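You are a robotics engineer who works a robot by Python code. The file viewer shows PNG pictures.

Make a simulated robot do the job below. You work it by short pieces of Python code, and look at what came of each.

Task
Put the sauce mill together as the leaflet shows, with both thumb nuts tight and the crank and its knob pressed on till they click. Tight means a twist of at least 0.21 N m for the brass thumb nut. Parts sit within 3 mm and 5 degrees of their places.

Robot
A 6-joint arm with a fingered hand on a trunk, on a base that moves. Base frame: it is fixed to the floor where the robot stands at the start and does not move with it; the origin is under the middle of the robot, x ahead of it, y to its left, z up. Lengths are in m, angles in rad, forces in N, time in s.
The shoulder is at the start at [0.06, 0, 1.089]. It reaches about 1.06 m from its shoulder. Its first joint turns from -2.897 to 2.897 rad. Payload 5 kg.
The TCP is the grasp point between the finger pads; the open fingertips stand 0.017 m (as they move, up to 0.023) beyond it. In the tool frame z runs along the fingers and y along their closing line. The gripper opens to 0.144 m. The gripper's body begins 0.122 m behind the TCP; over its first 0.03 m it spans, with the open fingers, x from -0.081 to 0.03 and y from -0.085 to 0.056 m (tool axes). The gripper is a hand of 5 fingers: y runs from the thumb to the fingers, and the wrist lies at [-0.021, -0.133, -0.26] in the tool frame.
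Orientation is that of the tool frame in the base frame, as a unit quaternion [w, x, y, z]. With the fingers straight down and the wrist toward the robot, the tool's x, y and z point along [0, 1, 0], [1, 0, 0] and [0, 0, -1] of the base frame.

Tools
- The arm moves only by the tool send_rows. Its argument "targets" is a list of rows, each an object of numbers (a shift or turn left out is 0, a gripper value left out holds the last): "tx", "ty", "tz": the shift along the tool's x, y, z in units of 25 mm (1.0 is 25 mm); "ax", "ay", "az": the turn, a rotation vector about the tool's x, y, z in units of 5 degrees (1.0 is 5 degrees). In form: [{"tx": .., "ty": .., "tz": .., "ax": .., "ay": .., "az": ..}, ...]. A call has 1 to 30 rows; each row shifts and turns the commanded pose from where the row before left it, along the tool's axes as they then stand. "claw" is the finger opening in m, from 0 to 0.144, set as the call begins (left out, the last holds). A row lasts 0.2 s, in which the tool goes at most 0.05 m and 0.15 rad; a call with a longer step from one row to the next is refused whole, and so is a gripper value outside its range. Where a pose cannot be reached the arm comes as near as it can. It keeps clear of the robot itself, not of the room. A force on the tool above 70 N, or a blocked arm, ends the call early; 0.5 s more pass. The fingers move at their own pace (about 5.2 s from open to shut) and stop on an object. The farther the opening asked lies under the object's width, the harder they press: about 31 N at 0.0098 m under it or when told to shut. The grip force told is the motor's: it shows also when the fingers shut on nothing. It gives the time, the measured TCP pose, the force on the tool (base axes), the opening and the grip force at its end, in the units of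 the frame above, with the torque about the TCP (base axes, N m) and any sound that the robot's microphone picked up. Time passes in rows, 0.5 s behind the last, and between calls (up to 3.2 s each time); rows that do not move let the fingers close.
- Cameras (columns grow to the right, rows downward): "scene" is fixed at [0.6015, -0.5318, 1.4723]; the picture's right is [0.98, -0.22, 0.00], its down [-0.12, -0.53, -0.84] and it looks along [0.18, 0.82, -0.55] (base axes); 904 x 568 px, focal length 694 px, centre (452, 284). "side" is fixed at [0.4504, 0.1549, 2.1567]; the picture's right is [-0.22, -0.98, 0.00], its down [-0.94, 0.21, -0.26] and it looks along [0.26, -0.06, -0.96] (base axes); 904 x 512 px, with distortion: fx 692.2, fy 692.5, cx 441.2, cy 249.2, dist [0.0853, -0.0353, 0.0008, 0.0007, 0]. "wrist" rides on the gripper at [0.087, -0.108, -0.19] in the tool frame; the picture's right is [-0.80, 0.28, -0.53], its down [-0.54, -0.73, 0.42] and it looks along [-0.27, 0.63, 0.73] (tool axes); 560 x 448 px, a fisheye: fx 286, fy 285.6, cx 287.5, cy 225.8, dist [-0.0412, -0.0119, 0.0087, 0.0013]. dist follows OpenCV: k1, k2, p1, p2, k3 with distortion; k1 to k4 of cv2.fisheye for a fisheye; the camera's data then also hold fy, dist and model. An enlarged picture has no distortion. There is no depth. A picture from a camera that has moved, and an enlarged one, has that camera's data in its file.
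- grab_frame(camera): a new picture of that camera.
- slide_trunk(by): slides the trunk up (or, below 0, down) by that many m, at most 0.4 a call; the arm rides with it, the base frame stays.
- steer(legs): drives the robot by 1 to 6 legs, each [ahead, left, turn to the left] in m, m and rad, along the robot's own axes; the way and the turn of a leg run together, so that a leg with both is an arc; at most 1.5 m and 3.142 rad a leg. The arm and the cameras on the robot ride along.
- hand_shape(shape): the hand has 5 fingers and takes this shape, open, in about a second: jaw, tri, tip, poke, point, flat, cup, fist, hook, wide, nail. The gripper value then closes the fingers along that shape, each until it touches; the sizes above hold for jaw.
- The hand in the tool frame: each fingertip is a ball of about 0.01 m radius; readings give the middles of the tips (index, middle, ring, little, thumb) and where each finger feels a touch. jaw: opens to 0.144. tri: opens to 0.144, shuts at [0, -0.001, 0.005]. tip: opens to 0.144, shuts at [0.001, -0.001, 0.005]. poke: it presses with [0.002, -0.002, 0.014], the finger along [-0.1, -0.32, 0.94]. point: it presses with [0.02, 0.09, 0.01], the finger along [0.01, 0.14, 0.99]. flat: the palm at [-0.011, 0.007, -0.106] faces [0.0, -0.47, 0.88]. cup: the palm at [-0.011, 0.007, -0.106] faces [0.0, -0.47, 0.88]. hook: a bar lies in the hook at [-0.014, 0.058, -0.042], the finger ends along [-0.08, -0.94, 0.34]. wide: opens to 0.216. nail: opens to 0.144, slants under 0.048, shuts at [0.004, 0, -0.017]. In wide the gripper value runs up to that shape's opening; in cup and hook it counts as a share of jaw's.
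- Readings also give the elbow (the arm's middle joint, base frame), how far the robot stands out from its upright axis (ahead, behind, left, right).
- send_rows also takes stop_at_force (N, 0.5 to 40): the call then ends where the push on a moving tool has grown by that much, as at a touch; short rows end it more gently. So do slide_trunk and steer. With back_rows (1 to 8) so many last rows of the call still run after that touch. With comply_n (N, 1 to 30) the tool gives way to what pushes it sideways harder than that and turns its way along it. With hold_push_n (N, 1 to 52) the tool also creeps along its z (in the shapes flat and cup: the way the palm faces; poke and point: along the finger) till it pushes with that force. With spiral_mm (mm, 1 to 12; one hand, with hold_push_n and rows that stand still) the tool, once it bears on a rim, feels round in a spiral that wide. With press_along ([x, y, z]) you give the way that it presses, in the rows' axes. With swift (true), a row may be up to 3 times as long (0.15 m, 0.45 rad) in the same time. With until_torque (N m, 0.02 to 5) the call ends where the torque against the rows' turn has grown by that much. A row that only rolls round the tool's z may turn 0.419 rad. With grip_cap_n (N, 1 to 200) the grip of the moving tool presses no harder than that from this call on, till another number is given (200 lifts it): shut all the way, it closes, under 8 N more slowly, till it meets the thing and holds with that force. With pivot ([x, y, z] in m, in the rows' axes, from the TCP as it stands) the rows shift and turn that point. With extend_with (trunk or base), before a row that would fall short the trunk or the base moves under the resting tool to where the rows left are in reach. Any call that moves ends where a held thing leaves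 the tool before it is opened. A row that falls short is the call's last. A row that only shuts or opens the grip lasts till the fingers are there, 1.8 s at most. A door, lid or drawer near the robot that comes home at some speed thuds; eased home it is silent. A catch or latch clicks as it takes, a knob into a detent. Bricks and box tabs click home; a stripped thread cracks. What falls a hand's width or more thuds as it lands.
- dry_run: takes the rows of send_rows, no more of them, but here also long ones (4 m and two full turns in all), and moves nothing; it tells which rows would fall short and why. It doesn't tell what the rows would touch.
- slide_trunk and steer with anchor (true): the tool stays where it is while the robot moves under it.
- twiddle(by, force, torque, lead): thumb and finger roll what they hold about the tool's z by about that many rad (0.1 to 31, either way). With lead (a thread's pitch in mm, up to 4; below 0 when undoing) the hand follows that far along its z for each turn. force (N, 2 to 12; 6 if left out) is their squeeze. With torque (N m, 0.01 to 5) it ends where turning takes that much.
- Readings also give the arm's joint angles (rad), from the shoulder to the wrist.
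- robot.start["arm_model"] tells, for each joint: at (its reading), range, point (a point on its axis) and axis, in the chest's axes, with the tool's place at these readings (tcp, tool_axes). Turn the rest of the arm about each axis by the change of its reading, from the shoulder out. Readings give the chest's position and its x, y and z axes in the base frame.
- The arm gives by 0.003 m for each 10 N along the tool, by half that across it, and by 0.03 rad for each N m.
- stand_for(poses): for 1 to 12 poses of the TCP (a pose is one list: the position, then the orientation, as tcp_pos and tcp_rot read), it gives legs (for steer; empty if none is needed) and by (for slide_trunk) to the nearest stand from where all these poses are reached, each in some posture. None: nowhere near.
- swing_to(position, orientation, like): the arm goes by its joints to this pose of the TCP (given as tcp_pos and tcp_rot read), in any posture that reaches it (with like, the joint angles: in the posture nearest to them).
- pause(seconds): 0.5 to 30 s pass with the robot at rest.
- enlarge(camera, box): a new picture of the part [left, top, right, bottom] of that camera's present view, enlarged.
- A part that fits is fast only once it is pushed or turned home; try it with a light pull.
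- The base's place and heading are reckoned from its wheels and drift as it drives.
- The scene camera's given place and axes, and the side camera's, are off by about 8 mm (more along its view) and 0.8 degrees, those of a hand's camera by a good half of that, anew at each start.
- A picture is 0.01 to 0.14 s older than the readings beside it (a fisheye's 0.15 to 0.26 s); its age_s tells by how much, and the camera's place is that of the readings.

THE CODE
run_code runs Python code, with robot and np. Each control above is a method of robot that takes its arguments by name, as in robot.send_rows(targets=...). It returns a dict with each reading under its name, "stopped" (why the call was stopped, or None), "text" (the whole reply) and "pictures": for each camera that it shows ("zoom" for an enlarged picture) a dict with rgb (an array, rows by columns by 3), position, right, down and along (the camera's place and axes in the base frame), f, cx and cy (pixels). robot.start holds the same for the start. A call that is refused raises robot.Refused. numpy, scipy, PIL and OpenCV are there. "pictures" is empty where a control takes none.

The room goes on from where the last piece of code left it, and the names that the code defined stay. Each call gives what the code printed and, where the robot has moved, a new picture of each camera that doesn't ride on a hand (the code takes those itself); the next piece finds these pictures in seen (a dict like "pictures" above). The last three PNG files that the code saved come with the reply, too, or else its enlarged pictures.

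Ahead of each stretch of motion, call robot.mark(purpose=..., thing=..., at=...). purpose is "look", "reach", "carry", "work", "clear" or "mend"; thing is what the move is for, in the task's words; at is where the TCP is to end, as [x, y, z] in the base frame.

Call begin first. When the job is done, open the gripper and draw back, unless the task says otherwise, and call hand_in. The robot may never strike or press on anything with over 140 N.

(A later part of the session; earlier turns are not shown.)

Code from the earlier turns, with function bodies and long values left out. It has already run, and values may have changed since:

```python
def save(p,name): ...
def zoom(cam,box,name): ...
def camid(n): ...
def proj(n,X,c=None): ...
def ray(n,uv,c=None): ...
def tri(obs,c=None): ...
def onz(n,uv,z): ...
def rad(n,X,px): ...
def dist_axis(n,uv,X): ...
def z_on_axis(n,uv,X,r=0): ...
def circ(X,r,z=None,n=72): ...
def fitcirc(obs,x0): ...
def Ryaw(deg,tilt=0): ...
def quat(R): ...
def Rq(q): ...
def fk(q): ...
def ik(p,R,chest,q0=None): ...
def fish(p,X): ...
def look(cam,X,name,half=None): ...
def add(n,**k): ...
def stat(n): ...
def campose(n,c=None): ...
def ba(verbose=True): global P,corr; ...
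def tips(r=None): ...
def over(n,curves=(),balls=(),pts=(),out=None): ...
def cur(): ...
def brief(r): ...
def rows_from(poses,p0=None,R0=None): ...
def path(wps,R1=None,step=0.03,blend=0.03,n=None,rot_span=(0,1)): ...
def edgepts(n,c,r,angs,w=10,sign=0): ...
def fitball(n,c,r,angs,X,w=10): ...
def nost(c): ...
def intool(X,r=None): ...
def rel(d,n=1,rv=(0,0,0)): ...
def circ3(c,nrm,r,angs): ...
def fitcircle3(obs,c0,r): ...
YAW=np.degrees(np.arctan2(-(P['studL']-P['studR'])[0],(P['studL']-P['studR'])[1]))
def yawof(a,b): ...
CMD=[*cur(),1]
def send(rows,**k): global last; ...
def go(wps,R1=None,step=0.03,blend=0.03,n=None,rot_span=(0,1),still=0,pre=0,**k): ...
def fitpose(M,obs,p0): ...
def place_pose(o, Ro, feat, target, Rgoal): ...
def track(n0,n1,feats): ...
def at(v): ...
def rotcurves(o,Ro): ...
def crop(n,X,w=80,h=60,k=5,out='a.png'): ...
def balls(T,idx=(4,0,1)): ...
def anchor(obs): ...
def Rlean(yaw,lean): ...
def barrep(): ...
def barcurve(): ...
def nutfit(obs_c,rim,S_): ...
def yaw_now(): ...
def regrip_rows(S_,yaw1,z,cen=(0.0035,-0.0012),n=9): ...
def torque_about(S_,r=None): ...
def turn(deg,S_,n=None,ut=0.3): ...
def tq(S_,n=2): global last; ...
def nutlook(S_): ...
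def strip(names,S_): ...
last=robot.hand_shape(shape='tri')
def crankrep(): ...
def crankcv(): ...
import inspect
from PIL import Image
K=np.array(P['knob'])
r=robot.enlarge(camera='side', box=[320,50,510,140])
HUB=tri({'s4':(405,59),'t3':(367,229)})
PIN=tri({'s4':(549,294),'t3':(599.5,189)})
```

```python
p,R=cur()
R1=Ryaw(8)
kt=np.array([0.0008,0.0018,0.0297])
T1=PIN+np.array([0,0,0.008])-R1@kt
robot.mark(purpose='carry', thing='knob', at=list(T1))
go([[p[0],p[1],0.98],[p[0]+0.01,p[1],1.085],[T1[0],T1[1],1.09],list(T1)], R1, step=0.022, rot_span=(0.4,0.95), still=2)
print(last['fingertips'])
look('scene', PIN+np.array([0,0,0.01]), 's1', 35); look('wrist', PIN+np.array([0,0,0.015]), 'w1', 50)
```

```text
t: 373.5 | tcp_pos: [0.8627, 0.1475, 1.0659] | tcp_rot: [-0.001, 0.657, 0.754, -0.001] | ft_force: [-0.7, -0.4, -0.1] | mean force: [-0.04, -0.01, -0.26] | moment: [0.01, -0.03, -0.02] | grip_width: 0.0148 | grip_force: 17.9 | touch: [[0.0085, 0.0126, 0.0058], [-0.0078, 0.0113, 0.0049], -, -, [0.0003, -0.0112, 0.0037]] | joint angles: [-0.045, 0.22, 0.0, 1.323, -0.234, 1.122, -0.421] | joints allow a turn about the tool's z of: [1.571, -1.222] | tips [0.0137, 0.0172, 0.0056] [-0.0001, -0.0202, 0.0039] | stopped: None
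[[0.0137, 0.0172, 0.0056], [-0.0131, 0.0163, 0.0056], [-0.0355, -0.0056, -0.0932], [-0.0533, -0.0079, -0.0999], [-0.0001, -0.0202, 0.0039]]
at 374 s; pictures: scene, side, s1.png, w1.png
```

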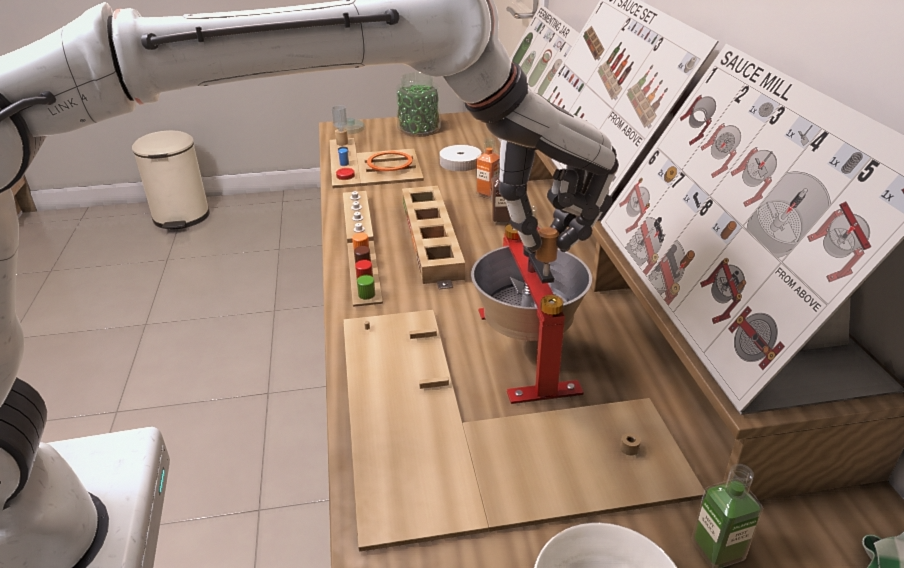

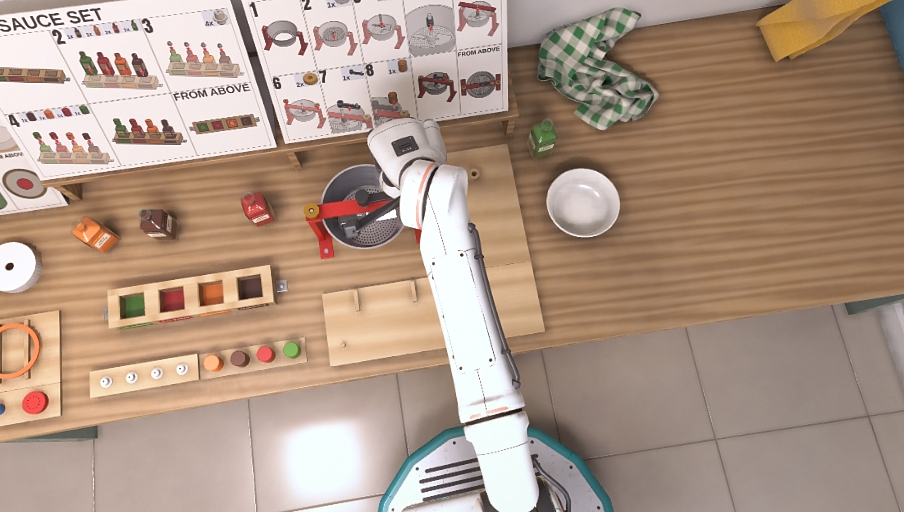

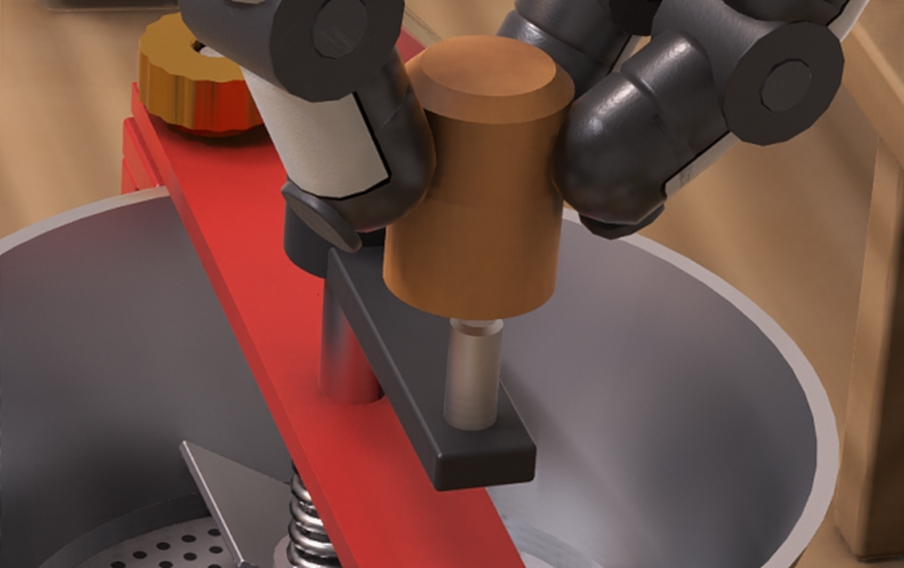

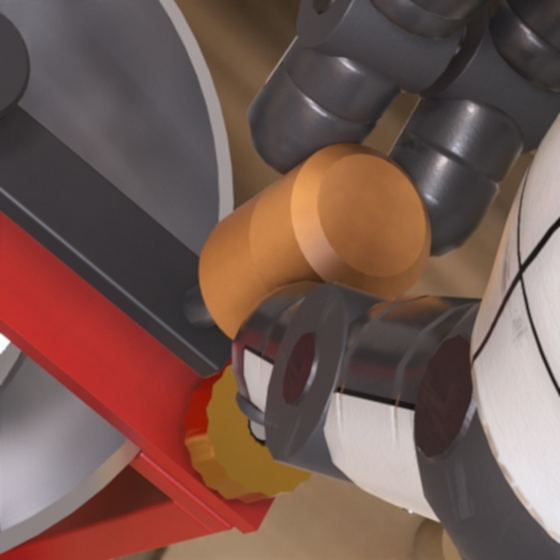

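```python
look('wrist', (PIN+HUB)/2+np.array([0,0,0.015]), 'w2', 70)
print(proj('w2',HUB), proj('w2',PIN), proj('w2',PIN-np.array([0,0,0.0185])))
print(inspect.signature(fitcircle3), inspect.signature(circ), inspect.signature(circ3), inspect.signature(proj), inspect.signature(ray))
```

```text
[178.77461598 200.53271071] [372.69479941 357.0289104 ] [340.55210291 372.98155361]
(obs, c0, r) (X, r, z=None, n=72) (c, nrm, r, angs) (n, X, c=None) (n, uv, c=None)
at 374 s; pictures: w2.png
```

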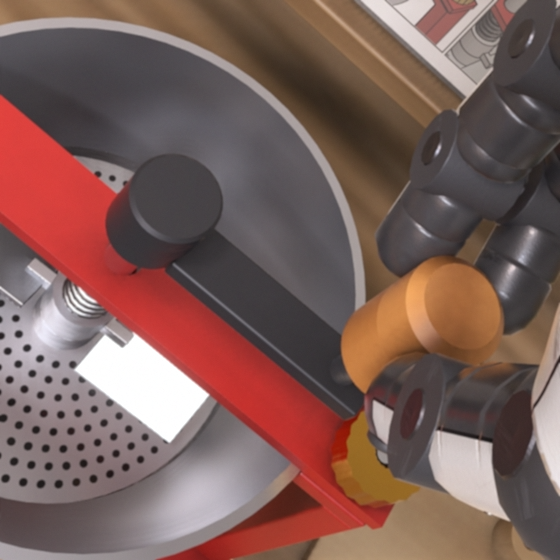

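```python
from scipy.optimize import least_squares
try:
    anchor([('w2',HUB,(176,199))])
except Exception as e: print('anchor',e)
print(proj('w2',HUB))
def knobfit(obs_top, obs_bot, x0, H=0.036, r=0.013):
    angs=np.linspace(0,2*np.pi,721)
    def res(x):
        t=x[:3]; n=np.array([x[3],x[4],1.0]); n/=np.linalg.norm(n)
        b=t-H*n
        e1=np.cross(n,[0,1,0]); e1/=np.linalg.norm(e1); e2=np.cross(n,e1)
        out=[]
        for k,uv in obs_top.items(): out+=list(proj(k,t)-np.array(uv))
        pts=b+r*(np.outer(np.cos(angs),e1)+np.outer(np.sin(angs),e2))
        for k,uvs in obs_bot.items():
            q=np.array([proj(k,X) for X in pts[::2]]); c=proj(k,b)
            for uv in uvs:
                uv=np.array(uv,float); i=np.argmin(np.linalg.norm(q-uv,axis=1)); tq=q[(i+1)%360]-q[(i-1)%360]; nn=np.array([tq[1],-tq[0]]); nn/=np.linalg.norm(nn)
                out.append(float((uv-q[i])@nn))
        return np.array(out)
    s=least_squares(res,x0,x_scale=[1e-3]*3+[1e-2]*2)
    x=s.x; n=np.array([x[3],x[4],1.0]); n/=np.linalg.norm(n)
    print('top-PIN',np.round((x[:3]-PIN)*1e3,1),'bot-PIN',np.round((x[:3]-H*n-PIN)*1e3,1),'tilt',np.degrees(x[3:]),'res',np.round(s.fun,1))
    return x[:3],n
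kt0,kn=knobfit({'s1':(489,65),'w2':(462,304)},{'s1':[(384,270),(400,298),(430,314),(470,320),(510,317),(540,304),(556,282)],'w2':[(346,328),(341.5,345),(344,366),(353,384),(363,393)]},np.r_[PIN+[0,0,0.044],0,0])
over('s1',curves=[circ(kt0-0.036*kn,0.013),circ(kt0,0.01),circ(PIN,0.003)],out='a.png')
over('w2',curves=[circ(kt0-0.036*kn,0.013),circ(kt0,0.01),circ(PIN-np.array([0,0,0.019]),0.004),circ(HUB,0.011)],out='b.png')
```

```text
anchor [ 0.5  0.3  0.1 -0.3  0.5 -0.1] [0.1 0.1]
[176.12351746 199.07456202]
top-PIN [-0.4  0.4 43.9] bot-PIN [-2.2 -2.   8. ] tilt [2.80782712 3.7810835 ] res [ 3.5 -3.  -2.6  6.6 -1.4 -1.4 -3.2 -1.8  0.   3.8  1.9 -1.2  0.6  2.5
  3.9  6. ]
at 374 s; pictures: a.png, b.png
```

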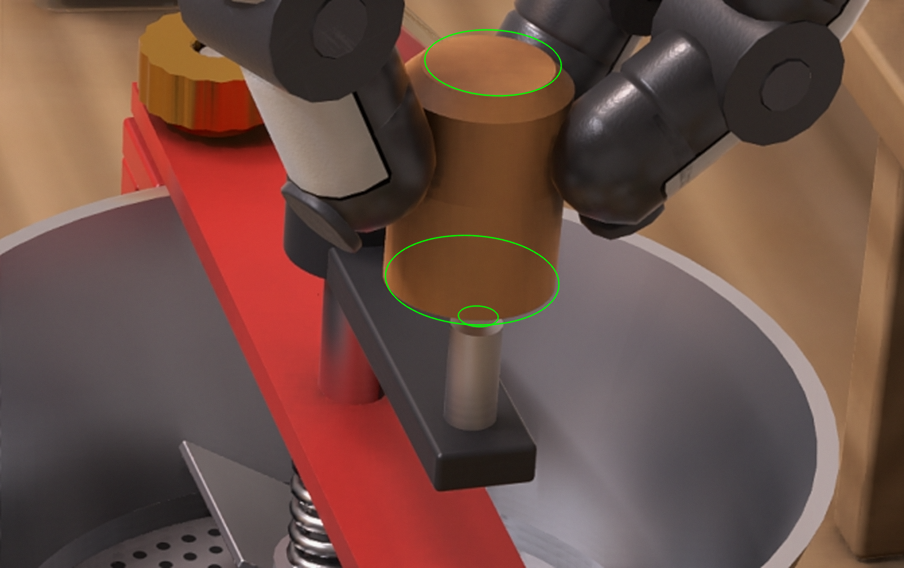

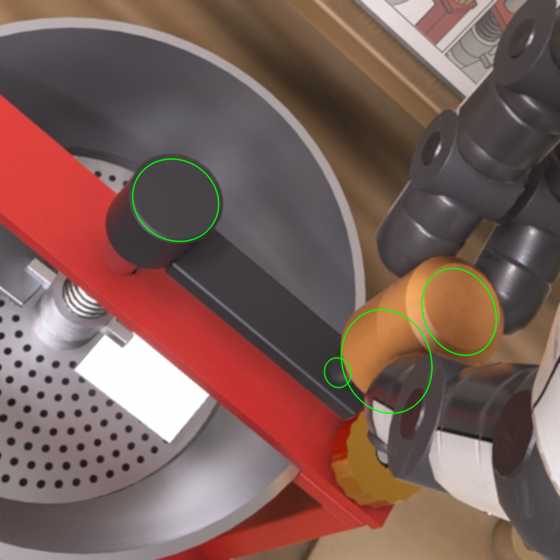

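```python
CT=tri({'s4':(503,466),'t3':(641,232)}); PB=tri({'s4':(541,417),'t3':(602.5,213)})
print(CT,PB,PIN-PB)
look('wrist', PIN+np.array([0,0,0.012]), 'w3', 32)
print(proj('w3',CT),proj('w3',PB))
look('scene', PIN+np.array([-0.004,0,0.012]), 's2', 32)
over('w3',curves=[circ(PB,0.004),circ(PIN,0.003)],pts=[CT],out='b.png')
```

```text
[0.85737852 0.13862679 1.01008602] [0.86518669 0.14785331 1.01012249] [ 8.80184767e-05 -2.92023225e-04  1.79821825e-02]
[185.44182156 418.91502773] [159.1842956  327.98988061]
at 374 s; pictures: w3.png, s2.png, b.png
```

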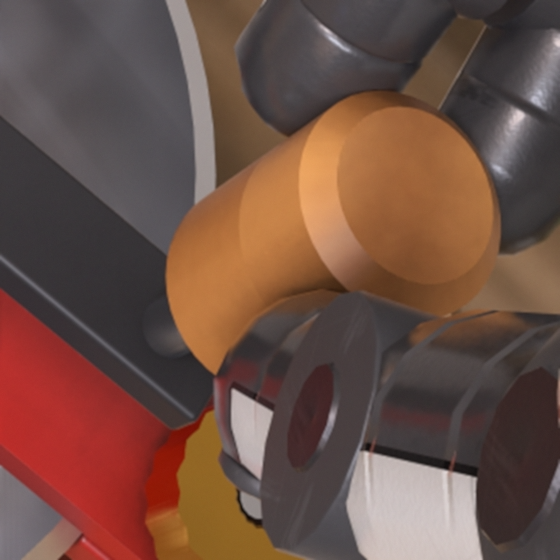

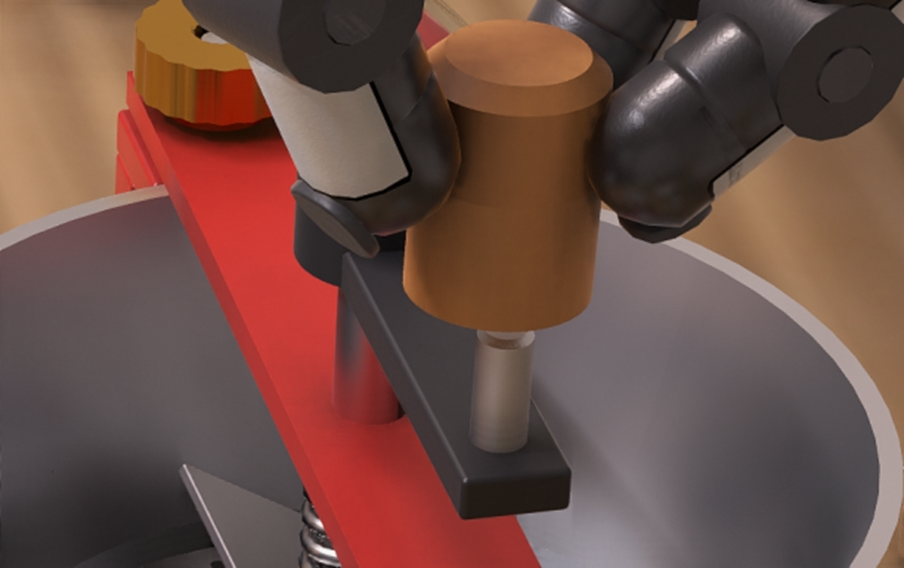

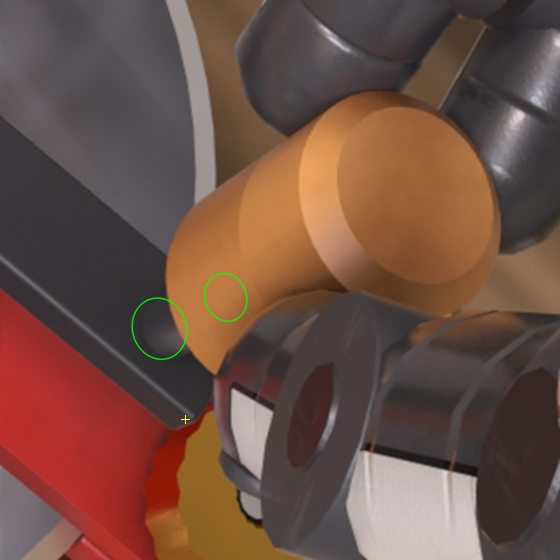

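```python
anchor([('w3',PB,(168,327)),('w3',CT,(191,419))])
for H in (0.034,0.035,0.036):
    kt0,kn=knobfit({'s2':(519,52),'w3':(415.5,195)},{'s2':[(403,280),(414,301),(440,318),(480,330),(520,330.5),(560,323),(585,307),(591.5,290)],'w3':[(177,227),(168,253),(166,280),(172,314),(188,347),(212,373)]},np.r_[PIN+[0,0,0.044],0,0],H=H)
print(at([0.0003,0.0016,0.005])-PIN)
```

```text
anchor [-0.2  0.3 -0.1 -0.3 -0.4 -0.6] [-1.7  0.6  1.6 -0.5]
top-PIN [ 0.3  0.6 42. ] bot-PIN [-1.9 -0.5  8.1] tilt [3.66900269 1.90906242] res [ 7.9  7.8 -6.4  6.7 -2.3 -5.3 -6.1 -6.2 -3.3 -1.4  1.1  2.3 -3.5 -1.2
  0.7  2.3  3.7  5.1]
top-PIN [ 0.1  0.7 42.8] bot-PIN [-1.7 -0.5  7.9] tilt [2.99300438 2.05305881] res [ 6.6  2.4 -4.   5.6 -2.6 -4.3 -4.7 -4.8 -2.2 -0.5  2.   3.3 -3.1 -0.7
  1.2  2.9  4.2  5.5]
top-PIN [-0.1  0.8 43.6] bot-PIN [-1.6 -0.5  7.7] tilt [2.30847011 2.14230972] res [ 5.1 -3.1 -1.5  4.7 -3.2 -3.4 -3.4 -3.5 -1.   0.5  3.   4.4 -2.6 -0.2
  1.8  3.5  4.7  5.8]
[-0.00104493  0.00045387  0.03279089]
at 374 s; pictures: none, as the robot has not moved
```

```python
robot.mark(purpose='work', thing='knob', at=[0.8635,0.1473,1.040])
CMD[:]=[*cur(),1]
rv=np.array([0.022,-0.035,0])
from scipy.spatial.transform import Rotation as Rot
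p,R=cur()
rows=rel([0.0006,-0.0002,-0.003],3,rv=rv)
R2=Rot.from_rotvec(rv).as_matrix()@R
d=R2.T@np.array([0,0,-0.026/17])/0.025
rows+= [{'tx':d[0],'ty':d[1],'tz':d[2]}]*17
send(rows, stop_at_force=4)
print(last['text'][-400:])
look('scene', PIN+np.array([-0.004,0,0.0]), 's2', 32)
```

```text
t: 378.3 | tcp_pos: [0.8631, 0.1463, 1.0399] | tcp_rot: [0.005, 0.657, 0.754, 0.018] | ft_force: [0.0, -0.3, 2.2] | moment: [0.0, 0.06, -0.03] | grip_width: 0.0138 | grip_force: 18.3 | touch: [[0.0083, 0.0117, 0.0053], [-0.0071, 0.0117, 0.0054], -, -, [0.0005, -0.012, 0.0048]] | joint angles: [-0.033, 0.185, 0.0, 1.443, -0.154, 0.979, -0.405] | joints allow a turn about the tool's z of: [1.745, -1.396] | heard: snap | stopped in row 20: the force on the tool changed by as much as was asked; the commanded pose now lies on the row's line, as far along as the tool got | tips [0.0121, 0.0159, 0.0061] [-0.0001, -0.0202, 0.0039] | stopped: stopped in row 20: the force on the tool changed by as much as was asked; the commanded pose now lies on the row's line, as far along as the tool got
eft (down, up): [-0.349, 0.241]
robot x, y, heading: [0.149, 0.0864, 0.0]
stands out: [0.788, 0.319, 0.319, 0.319]
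chest position: [0.1508, 0.0856, 0.9398]
chest axes: [[1.0, -0.0027, -0.001], [0.0027, 1.0, -0.0004], [0.001, 0.0004, 1.0]]
heard: snap
stopped in row 20: the force on the tool changed by as much as was asked; the commanded pose now lies on the row's line, as far along as the tool got
at 378 s; pictures: scene, side, s2.png
```

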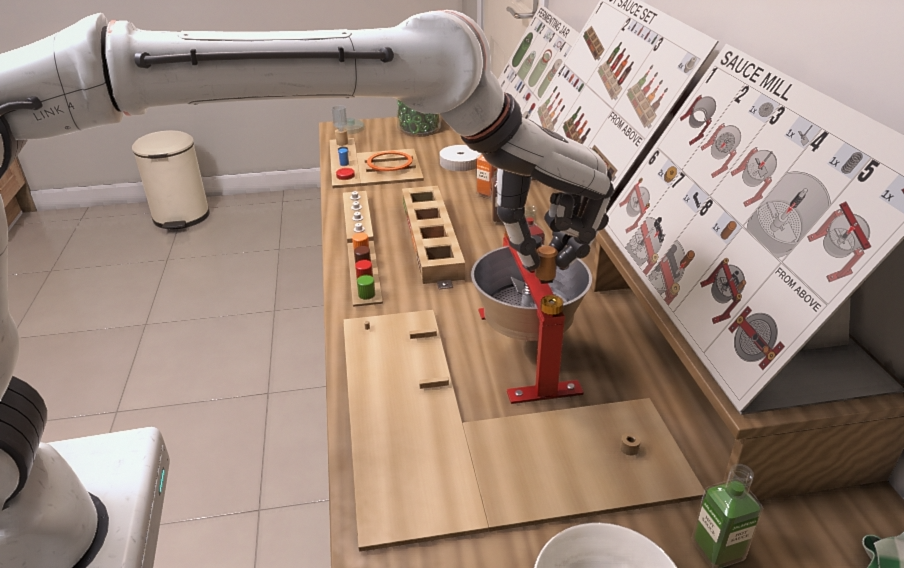

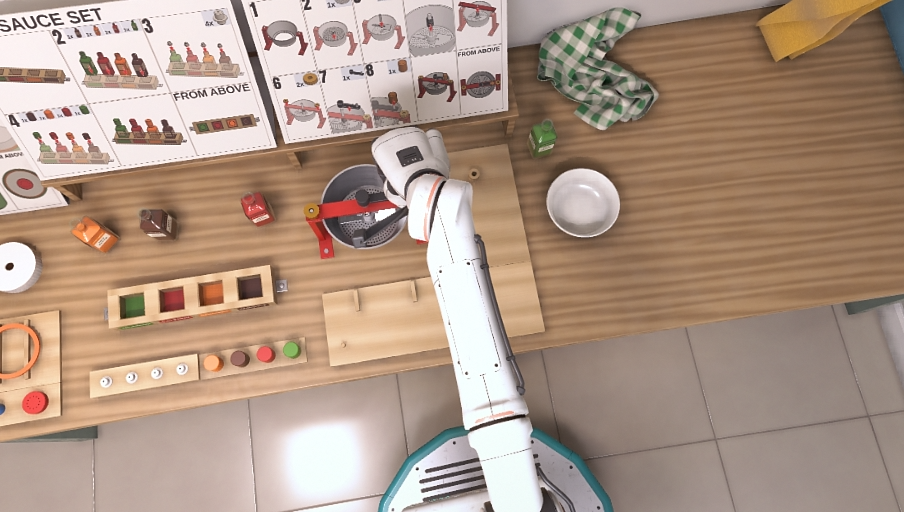

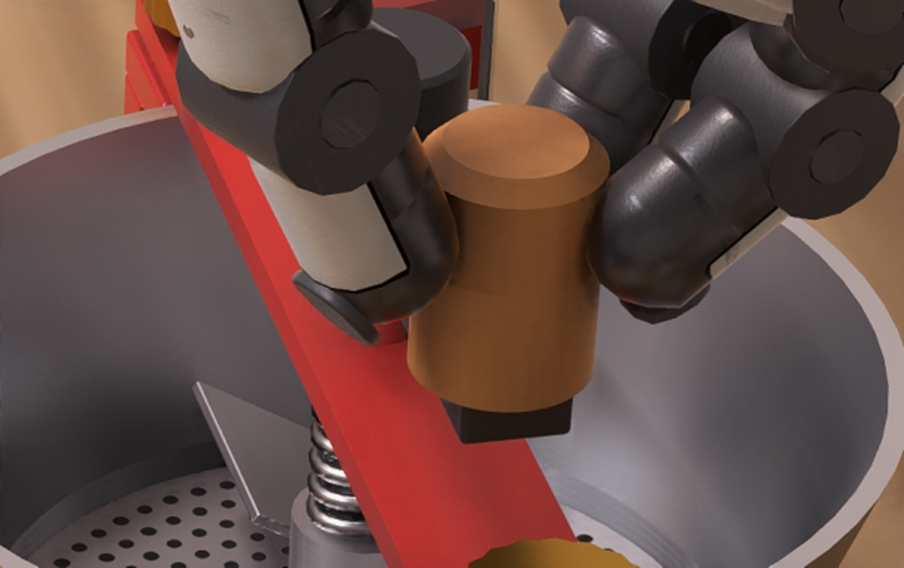

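```python
CMD[:]=[*cur(),1]
p_snap=cur()[0].copy()
send(rel([0,0,0.0032],4)+[{}]*2)
print(cur()[0]-p_snap, last.get('mean force'))
look('scene', PIN+np.array([-0.004,0,0.0]), 's3', 32)
```

```text
t: 379.6 | tcp_pos: [0.8639, 0.146, 1.0413] | tcp_rot: [0.005, 0.657, 0.754, 0.018] | ft_force: [0.1, 1.5, -1.5] | mean force: [-0.16, 0.8, -2.06] | moment: [-0.01, 0.02, -0.01] | grip_width: 0.0138 | grip_force: 18.4 | touch: [[0.0088, 0.0114, 0.006], [-0.0072, 0.0107, 0.0047], -, -, [0.0006, -0.0119, 0.0053]] | joint angles: [-0.033, 0.185, 0.0, 1.44, -0.155, 0.984, -0.405] | joints allow a turn about the tool's z of: [1.745, -1.396] | tips [0.0121, 0.0159, 0.0061] [-0.0001, -0.0202, 0.0039] | stopped: None
[ 0.0008 -0.0003  0.0014] [-0.16, 0.8, -2.06]
at 380 s; pictures: scene, side, s3.png
```

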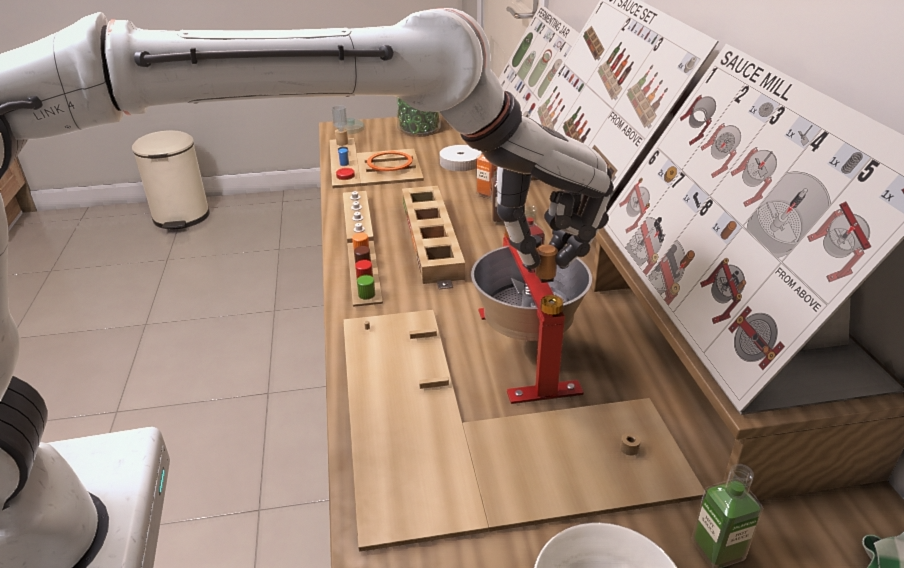

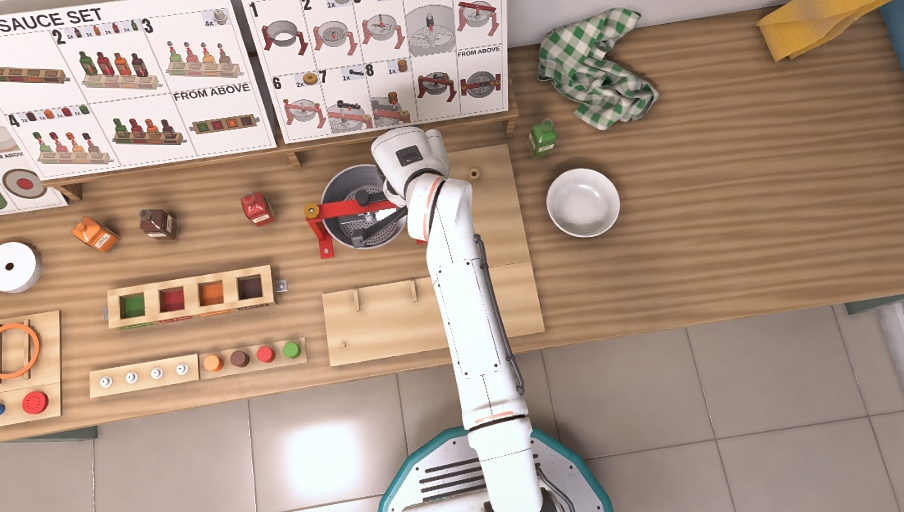

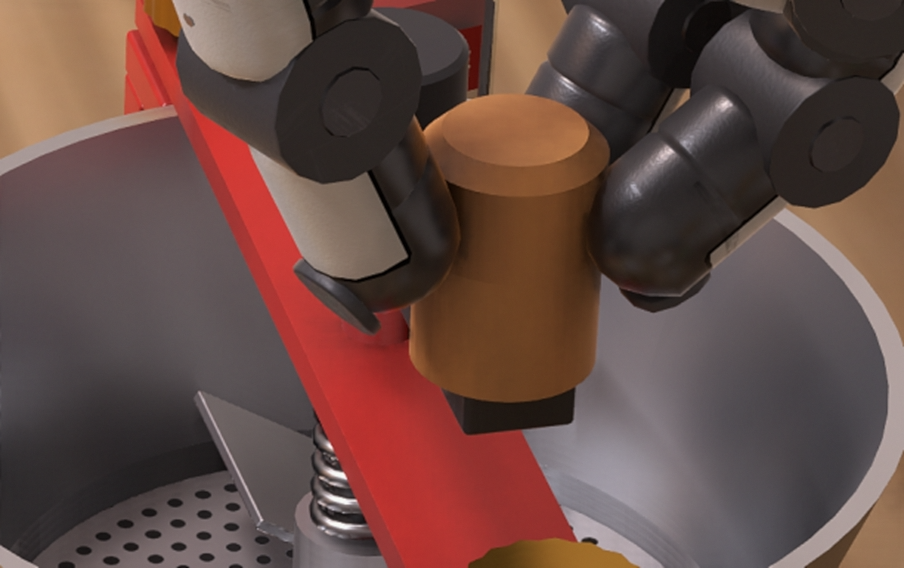

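```python
send(rel([0,0,-0.0016],2))
p,R=cur()
robot.mark(purpose='clear', thing='knob', at=[0.70,0.10,1.14])
send([{}]*3, claw=0.045, grip_cap_n=200)
CMD[:]=[*cur(),1]
go([[p[0],p[1],1.11],[0.70,0.10,1.14]], Ryaw(0), step=0.025, rot_span=(0.4,1.0), still=1)
look('side', np.array([0.866,0.20,1.0]), 't3', 42)
look('scene', np.array([0.866,0.19,1.0]), 's4', 45)
look('wrist', np.array([0.866,0.20,0.98]), 'w4', 90)
```

```text
t: 380.4 | tcp_pos: [0.8631, 0.1456, 1.0412] | tcp_rot: [0.006, 0.657, 0.754, 0.018] | ft_force: [-0.6, -0.3, 0.3] | moment: [-0.03, 0.02, -0.01] | grip_width: 0.0138 | grip_force: 17.7 | touch: [[0.008, 0.0114, 0.0056], [-0.0069, 0.0099, 0.0057], -, -, [-0.0009, -0.0114, 0.0046]] | joint angles: [-0.033, 0.185, 0.0, 1.442, -0.154, 0.979, -0.405] | joints allow a turn about the tool's z of: [1.745, -1.396] | tips [0.0121, 0.0159, 0.0061] [-0.0001, -0.0202, 0.0039] | stopped: None
t: 382.4 | tcp_pos: [0.8629, 0.146, 1.0407] | tcp_rot: [0.006, 0.657, 0.754, 0.018] | ft_force: [1.0, 0.5, -0.5] | mean force: [0.02, -0.23, 0.31] | moment: [0.01, -0.01, 0.01] | grip_width: 0.0443 | grip_force: 0.0 | joint angles: [-0.033, 0.185, 0.0, 1.443, -0.152, 0.979, -0.405] | joints allow a turn about the tool's z of: [1.745, -1.396] | tips [0.014, 0.0331, 0.0051] [-0.0016, -0.0338, 0.0055] | stopped: None
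t: 385.9 | tcp_pos: [0.7014, 0.099, 1.1417] | tcp_rot: [-0.001, 0.706, 0.708, 0.002] | ft_force: [-0.8, -1.1, 0.0] | moment: [0.0, 0.01, -0.01] | grip_width: 0.0443 | grip_force: 0.1 | joint angles: [0.021, -0.225, 0.0, 1.627, -0.335, 1.286, -0.387] | joints allow a turn about the tool's z of: [1.745, -1.745] | tips [0.014, 0.0331, 0.0051] [-0.0016, -0.0338, 0.0055] | stopped: None
at 386 s; pictures: scene, side, t3.png, s4.png, w4.png
```

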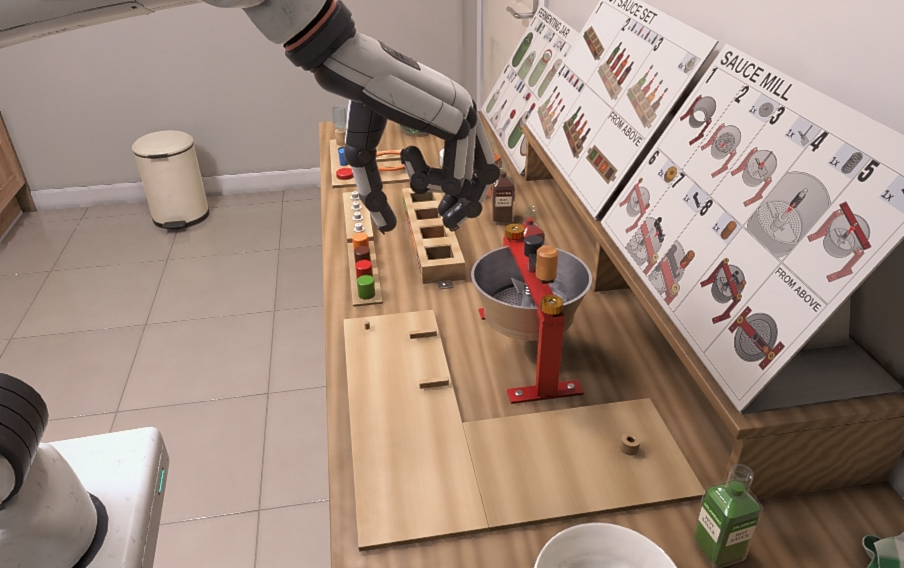

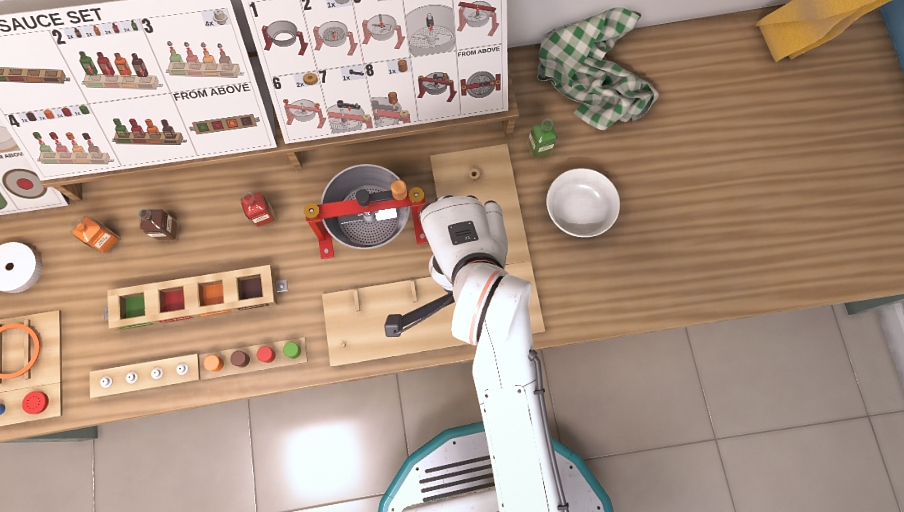

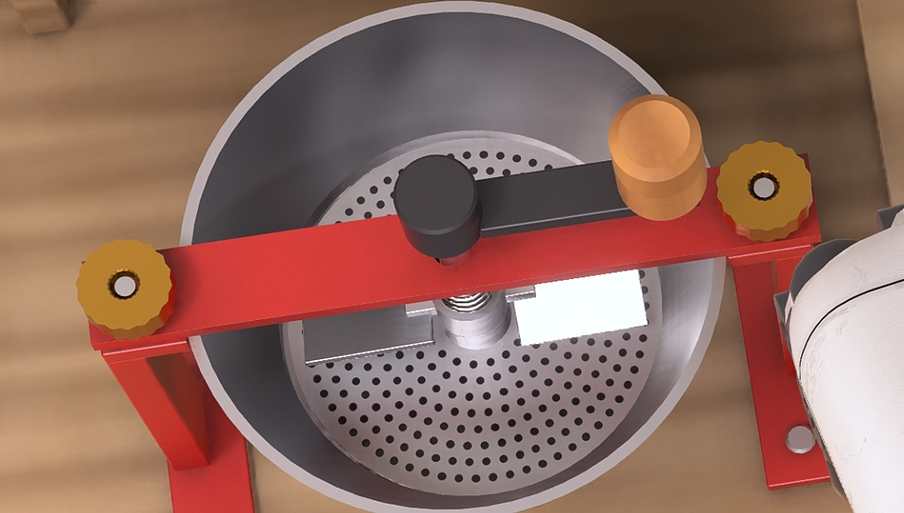

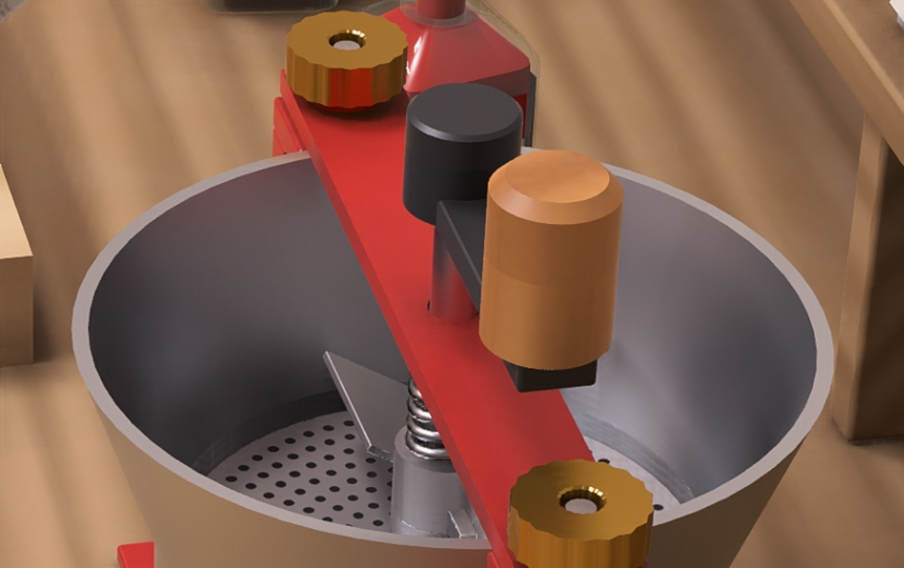

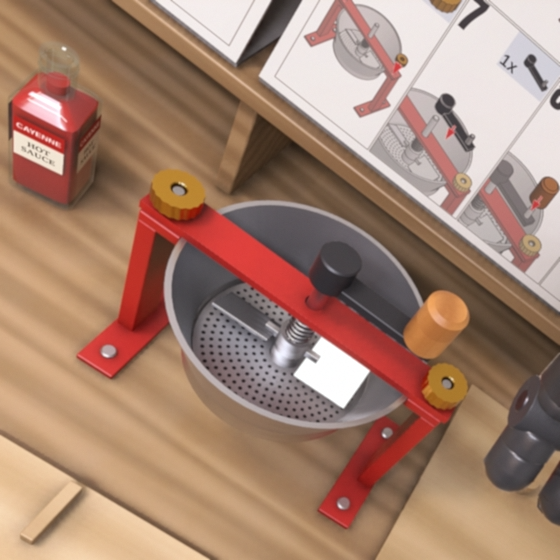

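```python
H2=tri({'s4':(464,109),'t3':(435,191)}); K2=tri({'s4':(556,177),'t3':(654,130)})
sl=tri({'s4':(347,44),'t3':(124,286)}); sr=tri({'s4':(581,506),'t3':(764,187)})
print('hub',H2,'knob',K2,'len',np.linalg.norm((K2-H2)[:2]),'yaw',np.degrees(np.arctan2((K2-H2)[0],-(K2-H2)[1])),'YAW',YAW)
print('knob over arm',K2[2]-PB[2],'studs',sl,sr,'mid',(sl+sr)/2)
a=robot.start['pictures']['side']['rgb']; b=robot.grab_frame(camera='side')['pictures']['side']['rgb']
Image.fromarray(np.vstack([a,b])).save('a.png')
a=robot.start['pictures']['scene']['rgb']; b=robot.grab_frame(camera='scene')['pictures']['scene']['rgb']
Image.fromarray(np.vstack([a,b])).save('b.png')
look('wrist', np.array([0.866,0.21,0.96]), 'w5', 50)
```

```text
hub [0.86860931 0.21019444 1.02497903] knob [0.86546532 0.1465027  1.04593327] len 0.06376929133672754 yaw -2.825979126787482 YAW -2.880225990389148
knob over arm 0.035810783633156484 studs [0.8729206  0.30509146 0.98850344] [0.86365026 0.11770808 0.98841647] mid [0.86828543 0.21139977 0.98845996]
at 386 s; pictures: a.png, b.png, w5.png
```

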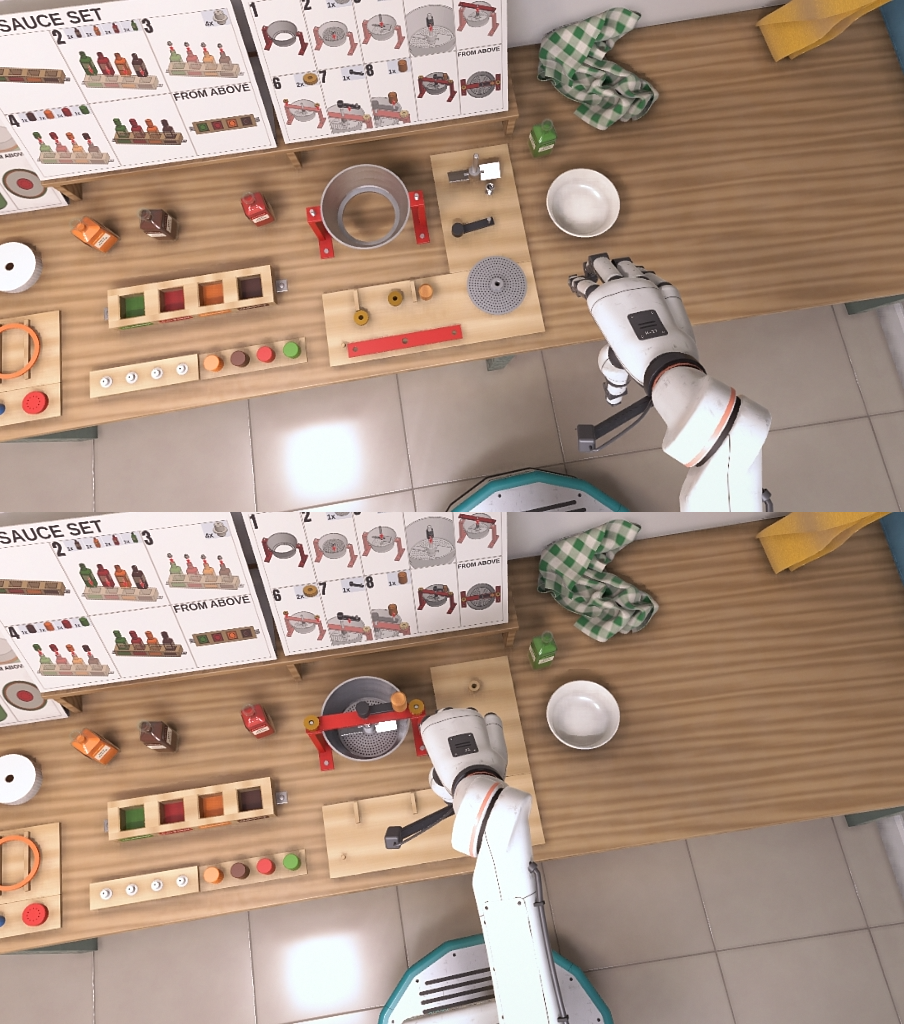

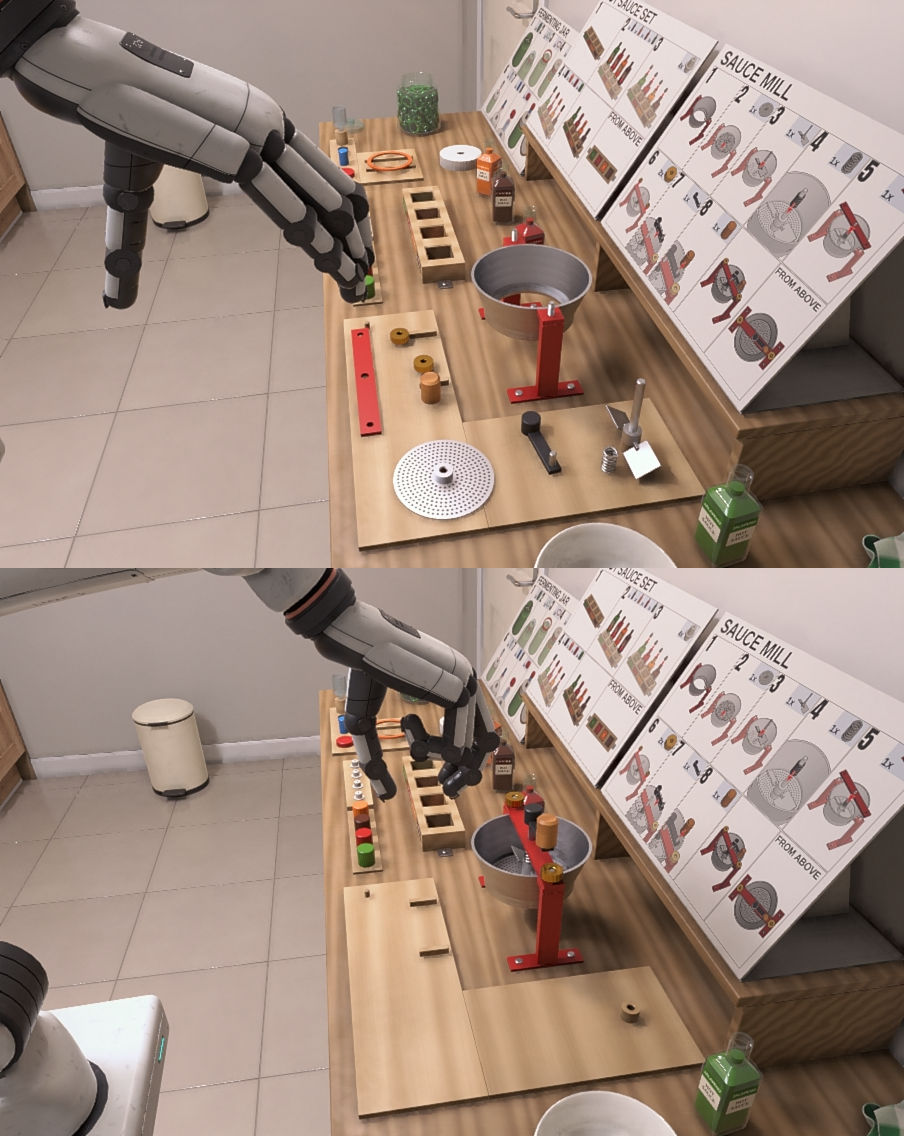

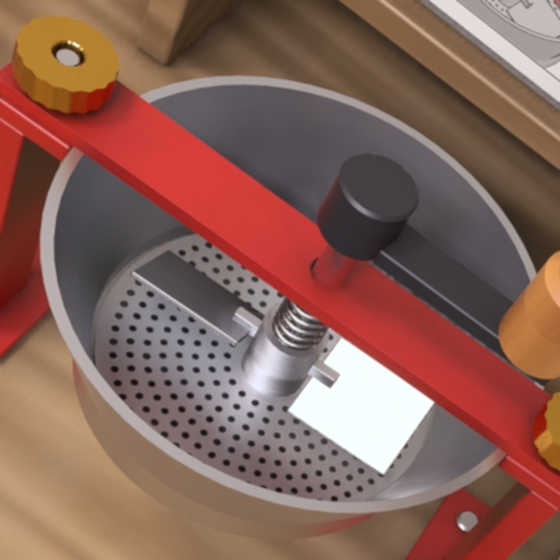

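Request:
hand_in()

```text
Handed in.
```

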